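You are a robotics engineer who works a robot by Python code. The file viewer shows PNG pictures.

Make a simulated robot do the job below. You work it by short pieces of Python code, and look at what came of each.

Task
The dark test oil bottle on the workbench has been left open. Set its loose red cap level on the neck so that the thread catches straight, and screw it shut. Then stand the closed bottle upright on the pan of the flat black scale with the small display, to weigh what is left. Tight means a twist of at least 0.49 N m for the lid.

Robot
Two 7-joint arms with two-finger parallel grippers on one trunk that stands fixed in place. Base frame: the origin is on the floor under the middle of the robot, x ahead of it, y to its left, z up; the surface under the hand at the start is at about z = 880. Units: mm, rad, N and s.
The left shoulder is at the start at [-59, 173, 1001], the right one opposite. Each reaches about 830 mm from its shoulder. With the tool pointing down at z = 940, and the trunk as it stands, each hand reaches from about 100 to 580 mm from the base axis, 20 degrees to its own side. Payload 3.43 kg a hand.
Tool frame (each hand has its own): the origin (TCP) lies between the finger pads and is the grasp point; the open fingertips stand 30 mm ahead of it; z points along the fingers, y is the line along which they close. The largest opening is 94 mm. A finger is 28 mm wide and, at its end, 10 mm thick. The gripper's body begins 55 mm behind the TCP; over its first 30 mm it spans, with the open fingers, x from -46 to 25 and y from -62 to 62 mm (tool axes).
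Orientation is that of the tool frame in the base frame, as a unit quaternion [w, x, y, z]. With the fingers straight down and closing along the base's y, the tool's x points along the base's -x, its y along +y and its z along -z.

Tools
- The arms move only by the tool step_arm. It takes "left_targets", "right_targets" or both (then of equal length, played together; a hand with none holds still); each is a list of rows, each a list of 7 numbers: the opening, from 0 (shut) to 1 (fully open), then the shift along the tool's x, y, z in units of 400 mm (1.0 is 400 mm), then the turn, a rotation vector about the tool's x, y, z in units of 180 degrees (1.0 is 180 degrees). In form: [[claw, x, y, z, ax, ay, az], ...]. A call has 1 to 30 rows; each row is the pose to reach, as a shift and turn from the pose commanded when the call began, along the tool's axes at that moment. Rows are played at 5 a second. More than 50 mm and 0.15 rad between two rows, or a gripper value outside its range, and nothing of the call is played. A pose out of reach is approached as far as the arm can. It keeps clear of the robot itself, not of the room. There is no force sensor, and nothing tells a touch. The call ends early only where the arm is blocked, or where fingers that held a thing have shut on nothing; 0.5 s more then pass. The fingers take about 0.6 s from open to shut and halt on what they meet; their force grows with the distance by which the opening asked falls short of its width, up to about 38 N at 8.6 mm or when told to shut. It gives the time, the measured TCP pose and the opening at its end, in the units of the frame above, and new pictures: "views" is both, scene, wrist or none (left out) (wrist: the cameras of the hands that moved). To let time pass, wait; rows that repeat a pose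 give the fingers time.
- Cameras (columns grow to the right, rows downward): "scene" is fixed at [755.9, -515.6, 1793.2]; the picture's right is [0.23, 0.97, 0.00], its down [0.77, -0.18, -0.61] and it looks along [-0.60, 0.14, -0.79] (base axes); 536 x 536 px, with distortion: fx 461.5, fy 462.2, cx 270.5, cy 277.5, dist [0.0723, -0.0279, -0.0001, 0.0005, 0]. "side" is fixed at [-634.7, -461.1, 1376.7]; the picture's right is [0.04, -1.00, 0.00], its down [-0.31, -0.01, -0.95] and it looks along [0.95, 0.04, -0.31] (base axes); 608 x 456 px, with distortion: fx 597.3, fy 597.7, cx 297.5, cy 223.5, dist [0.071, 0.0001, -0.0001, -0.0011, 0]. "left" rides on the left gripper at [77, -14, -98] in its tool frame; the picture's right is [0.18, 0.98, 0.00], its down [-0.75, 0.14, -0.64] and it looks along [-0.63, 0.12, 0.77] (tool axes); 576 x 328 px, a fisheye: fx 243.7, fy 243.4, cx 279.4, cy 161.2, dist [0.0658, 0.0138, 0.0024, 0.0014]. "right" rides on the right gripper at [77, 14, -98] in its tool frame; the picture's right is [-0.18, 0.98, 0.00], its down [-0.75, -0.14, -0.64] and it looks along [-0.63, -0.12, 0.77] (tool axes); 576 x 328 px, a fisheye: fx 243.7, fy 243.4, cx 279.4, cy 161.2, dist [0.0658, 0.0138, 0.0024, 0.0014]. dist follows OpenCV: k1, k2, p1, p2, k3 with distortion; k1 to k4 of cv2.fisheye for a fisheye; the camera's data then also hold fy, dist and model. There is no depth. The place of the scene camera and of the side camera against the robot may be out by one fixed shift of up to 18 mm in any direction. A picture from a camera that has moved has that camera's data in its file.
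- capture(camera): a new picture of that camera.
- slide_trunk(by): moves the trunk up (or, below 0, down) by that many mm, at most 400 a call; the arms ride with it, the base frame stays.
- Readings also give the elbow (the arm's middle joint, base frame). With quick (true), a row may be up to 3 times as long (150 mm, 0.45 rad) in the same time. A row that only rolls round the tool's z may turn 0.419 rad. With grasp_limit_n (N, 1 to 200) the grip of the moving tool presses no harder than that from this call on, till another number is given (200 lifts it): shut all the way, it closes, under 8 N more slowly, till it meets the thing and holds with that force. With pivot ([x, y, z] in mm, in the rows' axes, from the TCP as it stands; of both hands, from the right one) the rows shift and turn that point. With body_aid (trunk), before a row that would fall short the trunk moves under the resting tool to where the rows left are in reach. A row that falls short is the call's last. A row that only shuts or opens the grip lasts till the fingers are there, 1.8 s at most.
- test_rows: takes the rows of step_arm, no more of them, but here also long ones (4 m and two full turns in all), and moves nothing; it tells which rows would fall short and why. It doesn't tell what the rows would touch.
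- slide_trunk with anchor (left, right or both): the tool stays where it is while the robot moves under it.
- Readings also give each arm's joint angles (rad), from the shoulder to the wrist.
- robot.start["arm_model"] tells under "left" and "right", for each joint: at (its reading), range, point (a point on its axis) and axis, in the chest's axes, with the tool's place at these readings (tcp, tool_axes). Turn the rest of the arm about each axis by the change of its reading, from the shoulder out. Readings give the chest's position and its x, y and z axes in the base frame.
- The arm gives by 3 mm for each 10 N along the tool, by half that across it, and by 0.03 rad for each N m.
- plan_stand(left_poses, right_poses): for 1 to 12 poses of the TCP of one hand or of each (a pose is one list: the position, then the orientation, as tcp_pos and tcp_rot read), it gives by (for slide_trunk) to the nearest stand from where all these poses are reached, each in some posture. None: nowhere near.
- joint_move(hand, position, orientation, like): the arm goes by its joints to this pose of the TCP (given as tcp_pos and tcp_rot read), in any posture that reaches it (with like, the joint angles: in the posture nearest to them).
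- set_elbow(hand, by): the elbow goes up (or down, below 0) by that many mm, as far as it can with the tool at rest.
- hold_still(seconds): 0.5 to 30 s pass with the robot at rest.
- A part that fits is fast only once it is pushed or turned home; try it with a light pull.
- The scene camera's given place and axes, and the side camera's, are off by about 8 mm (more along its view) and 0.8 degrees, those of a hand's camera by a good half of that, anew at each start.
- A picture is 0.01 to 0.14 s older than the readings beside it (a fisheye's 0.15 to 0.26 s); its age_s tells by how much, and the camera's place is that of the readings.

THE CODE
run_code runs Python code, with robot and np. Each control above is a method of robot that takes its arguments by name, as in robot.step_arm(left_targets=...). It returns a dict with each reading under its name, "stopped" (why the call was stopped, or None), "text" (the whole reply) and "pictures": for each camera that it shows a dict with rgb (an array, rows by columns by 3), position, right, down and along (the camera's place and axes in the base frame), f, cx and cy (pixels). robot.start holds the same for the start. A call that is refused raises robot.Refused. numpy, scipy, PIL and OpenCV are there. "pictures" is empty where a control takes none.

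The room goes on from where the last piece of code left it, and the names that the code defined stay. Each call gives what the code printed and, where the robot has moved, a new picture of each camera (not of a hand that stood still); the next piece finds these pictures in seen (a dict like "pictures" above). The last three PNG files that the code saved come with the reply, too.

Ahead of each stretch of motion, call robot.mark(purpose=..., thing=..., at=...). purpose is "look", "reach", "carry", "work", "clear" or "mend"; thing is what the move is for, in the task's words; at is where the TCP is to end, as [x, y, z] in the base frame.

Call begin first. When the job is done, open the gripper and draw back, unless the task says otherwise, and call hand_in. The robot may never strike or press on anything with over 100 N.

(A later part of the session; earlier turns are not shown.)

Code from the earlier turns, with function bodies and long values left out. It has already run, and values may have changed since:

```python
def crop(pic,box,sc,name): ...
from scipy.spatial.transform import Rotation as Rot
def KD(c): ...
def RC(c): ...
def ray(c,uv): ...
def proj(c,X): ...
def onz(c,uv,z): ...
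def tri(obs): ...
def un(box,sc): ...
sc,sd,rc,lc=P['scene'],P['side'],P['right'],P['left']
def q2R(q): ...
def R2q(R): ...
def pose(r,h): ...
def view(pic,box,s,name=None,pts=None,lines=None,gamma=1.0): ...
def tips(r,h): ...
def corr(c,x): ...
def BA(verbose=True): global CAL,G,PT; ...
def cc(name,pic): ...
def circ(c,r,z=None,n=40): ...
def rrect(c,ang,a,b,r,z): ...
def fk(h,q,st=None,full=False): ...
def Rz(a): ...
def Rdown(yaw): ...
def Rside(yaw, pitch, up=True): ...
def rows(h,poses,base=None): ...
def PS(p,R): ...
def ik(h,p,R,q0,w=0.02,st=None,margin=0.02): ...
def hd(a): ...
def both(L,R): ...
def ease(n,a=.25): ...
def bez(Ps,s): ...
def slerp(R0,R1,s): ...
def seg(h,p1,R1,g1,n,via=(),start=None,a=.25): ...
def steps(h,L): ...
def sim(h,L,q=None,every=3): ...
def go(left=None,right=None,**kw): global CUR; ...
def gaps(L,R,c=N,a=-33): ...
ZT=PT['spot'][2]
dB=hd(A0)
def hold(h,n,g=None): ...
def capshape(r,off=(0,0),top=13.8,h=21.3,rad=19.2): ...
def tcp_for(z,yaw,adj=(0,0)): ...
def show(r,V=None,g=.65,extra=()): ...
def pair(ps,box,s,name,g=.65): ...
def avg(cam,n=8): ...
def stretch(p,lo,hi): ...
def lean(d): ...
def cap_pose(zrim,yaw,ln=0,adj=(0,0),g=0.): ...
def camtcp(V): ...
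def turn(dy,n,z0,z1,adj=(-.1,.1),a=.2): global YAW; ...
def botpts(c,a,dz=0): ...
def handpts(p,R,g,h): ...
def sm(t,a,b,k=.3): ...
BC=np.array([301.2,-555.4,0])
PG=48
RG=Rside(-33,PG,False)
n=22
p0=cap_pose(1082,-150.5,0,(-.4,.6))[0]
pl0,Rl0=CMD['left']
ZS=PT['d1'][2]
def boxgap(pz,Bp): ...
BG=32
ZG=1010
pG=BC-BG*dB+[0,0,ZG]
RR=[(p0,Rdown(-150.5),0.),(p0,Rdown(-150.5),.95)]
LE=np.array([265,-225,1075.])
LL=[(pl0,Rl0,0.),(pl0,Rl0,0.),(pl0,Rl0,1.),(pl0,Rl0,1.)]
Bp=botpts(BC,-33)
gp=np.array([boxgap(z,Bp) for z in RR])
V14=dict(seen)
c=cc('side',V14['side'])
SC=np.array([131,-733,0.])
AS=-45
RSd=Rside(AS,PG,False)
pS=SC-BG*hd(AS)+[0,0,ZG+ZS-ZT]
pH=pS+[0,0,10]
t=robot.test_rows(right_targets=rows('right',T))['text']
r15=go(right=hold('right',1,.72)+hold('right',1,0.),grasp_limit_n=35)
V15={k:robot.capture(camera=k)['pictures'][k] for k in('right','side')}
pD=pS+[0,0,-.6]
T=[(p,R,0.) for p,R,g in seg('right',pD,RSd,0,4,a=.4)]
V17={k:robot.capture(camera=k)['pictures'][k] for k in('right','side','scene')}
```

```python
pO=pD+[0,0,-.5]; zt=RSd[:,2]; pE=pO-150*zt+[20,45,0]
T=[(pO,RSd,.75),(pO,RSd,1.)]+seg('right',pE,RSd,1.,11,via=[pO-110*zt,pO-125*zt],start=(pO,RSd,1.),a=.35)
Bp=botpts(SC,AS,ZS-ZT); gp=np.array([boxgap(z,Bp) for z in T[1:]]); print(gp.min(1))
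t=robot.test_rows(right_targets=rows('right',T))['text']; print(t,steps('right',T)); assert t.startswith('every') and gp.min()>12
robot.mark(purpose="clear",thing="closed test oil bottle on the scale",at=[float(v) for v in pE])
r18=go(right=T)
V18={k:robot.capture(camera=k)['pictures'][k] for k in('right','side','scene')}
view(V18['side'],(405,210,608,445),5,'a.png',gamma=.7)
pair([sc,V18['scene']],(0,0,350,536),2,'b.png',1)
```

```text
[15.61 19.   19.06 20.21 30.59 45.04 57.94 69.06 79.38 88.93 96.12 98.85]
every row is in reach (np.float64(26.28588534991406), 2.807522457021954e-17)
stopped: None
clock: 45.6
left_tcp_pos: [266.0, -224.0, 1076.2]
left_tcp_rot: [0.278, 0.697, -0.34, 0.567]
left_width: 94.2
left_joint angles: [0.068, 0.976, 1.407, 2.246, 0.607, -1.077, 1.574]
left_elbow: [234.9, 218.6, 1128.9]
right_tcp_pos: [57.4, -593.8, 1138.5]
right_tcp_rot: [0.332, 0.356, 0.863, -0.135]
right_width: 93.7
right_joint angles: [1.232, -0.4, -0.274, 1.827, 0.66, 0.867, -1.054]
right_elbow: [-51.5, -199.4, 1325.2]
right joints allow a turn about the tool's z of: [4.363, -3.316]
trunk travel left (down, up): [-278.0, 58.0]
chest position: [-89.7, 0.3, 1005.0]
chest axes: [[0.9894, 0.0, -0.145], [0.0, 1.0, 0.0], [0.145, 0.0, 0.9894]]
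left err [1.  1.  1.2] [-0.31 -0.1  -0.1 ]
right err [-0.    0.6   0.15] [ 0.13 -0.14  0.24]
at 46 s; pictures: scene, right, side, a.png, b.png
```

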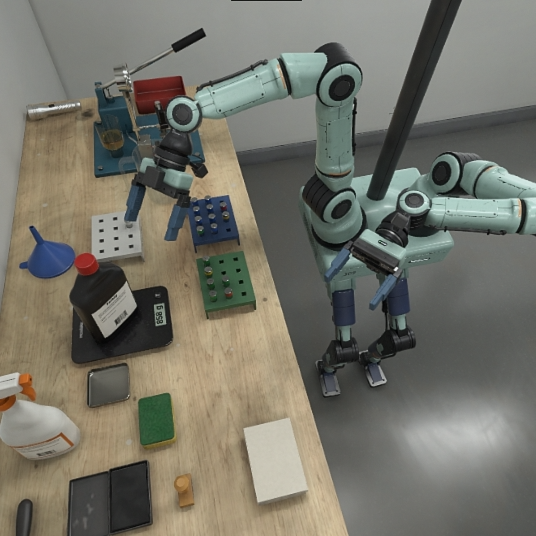

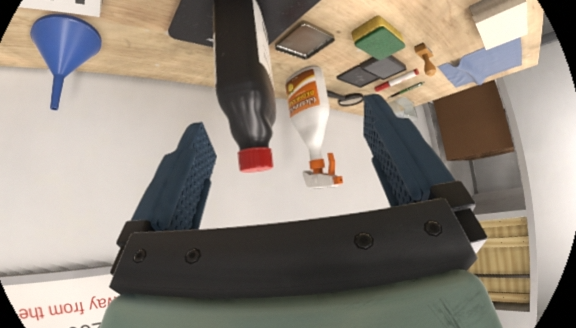

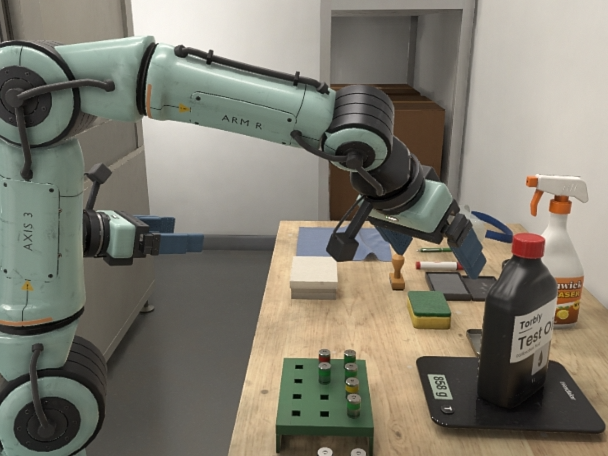

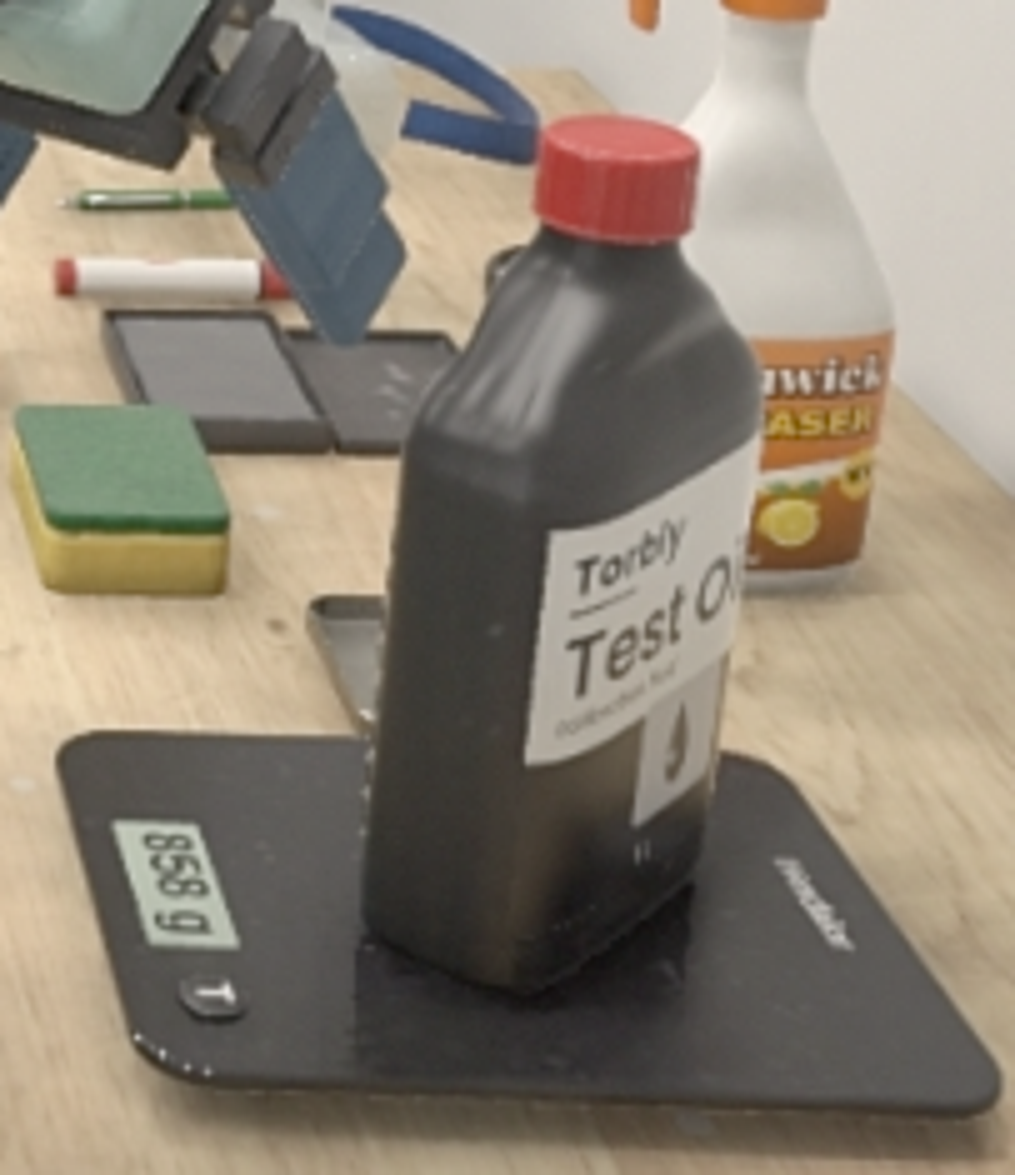

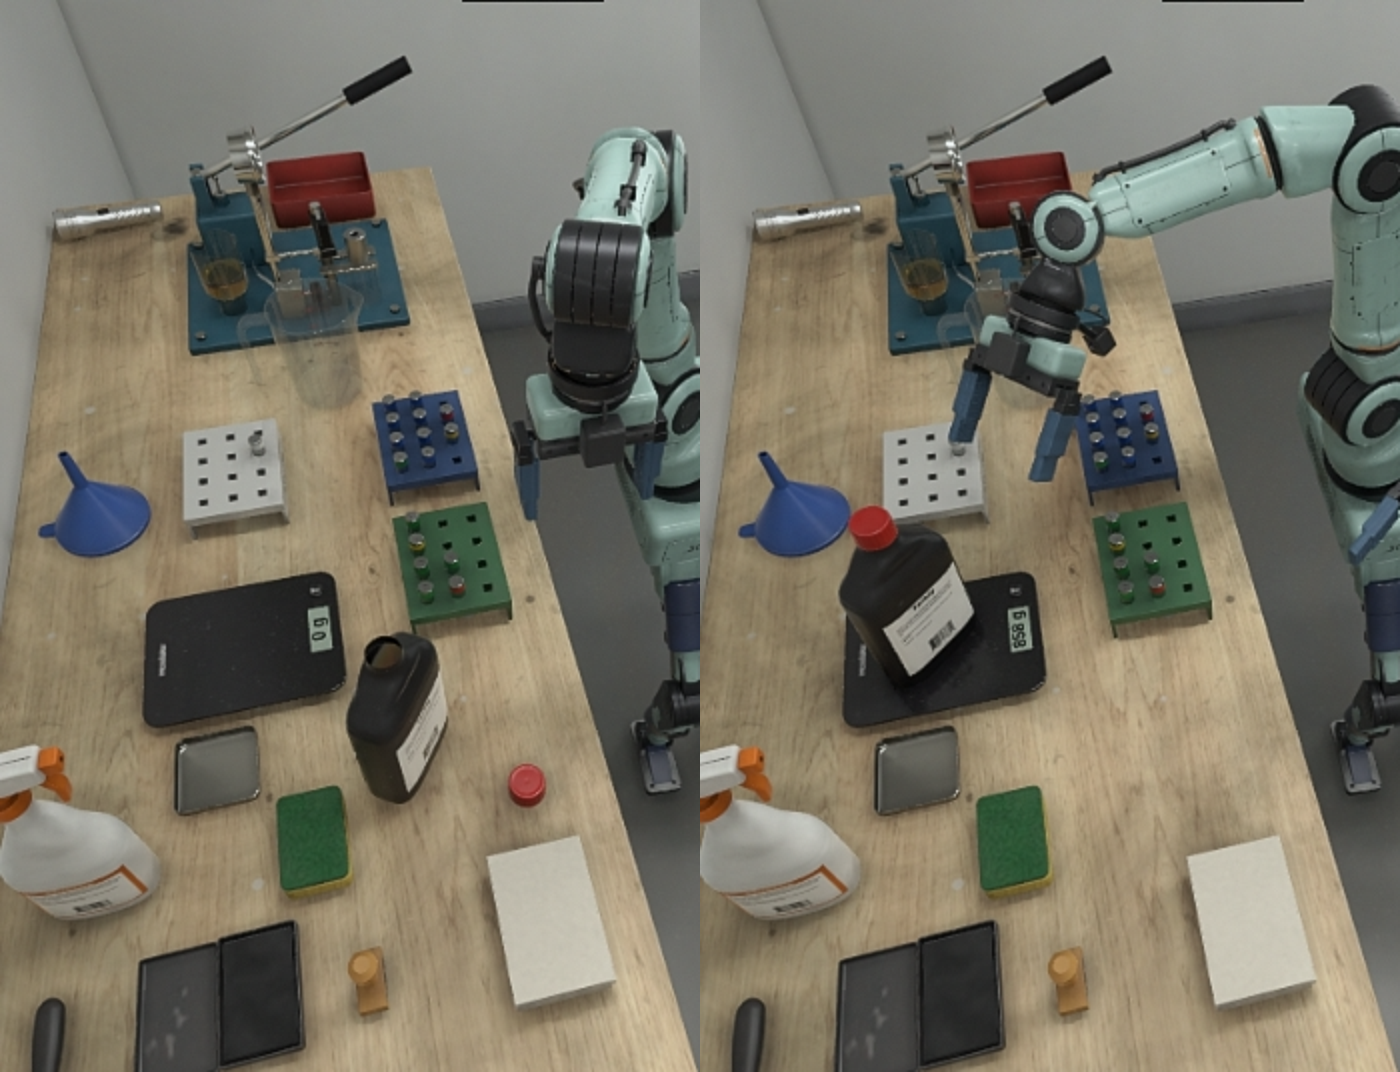

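Request:
hand_in()

```text
Handed in.
```

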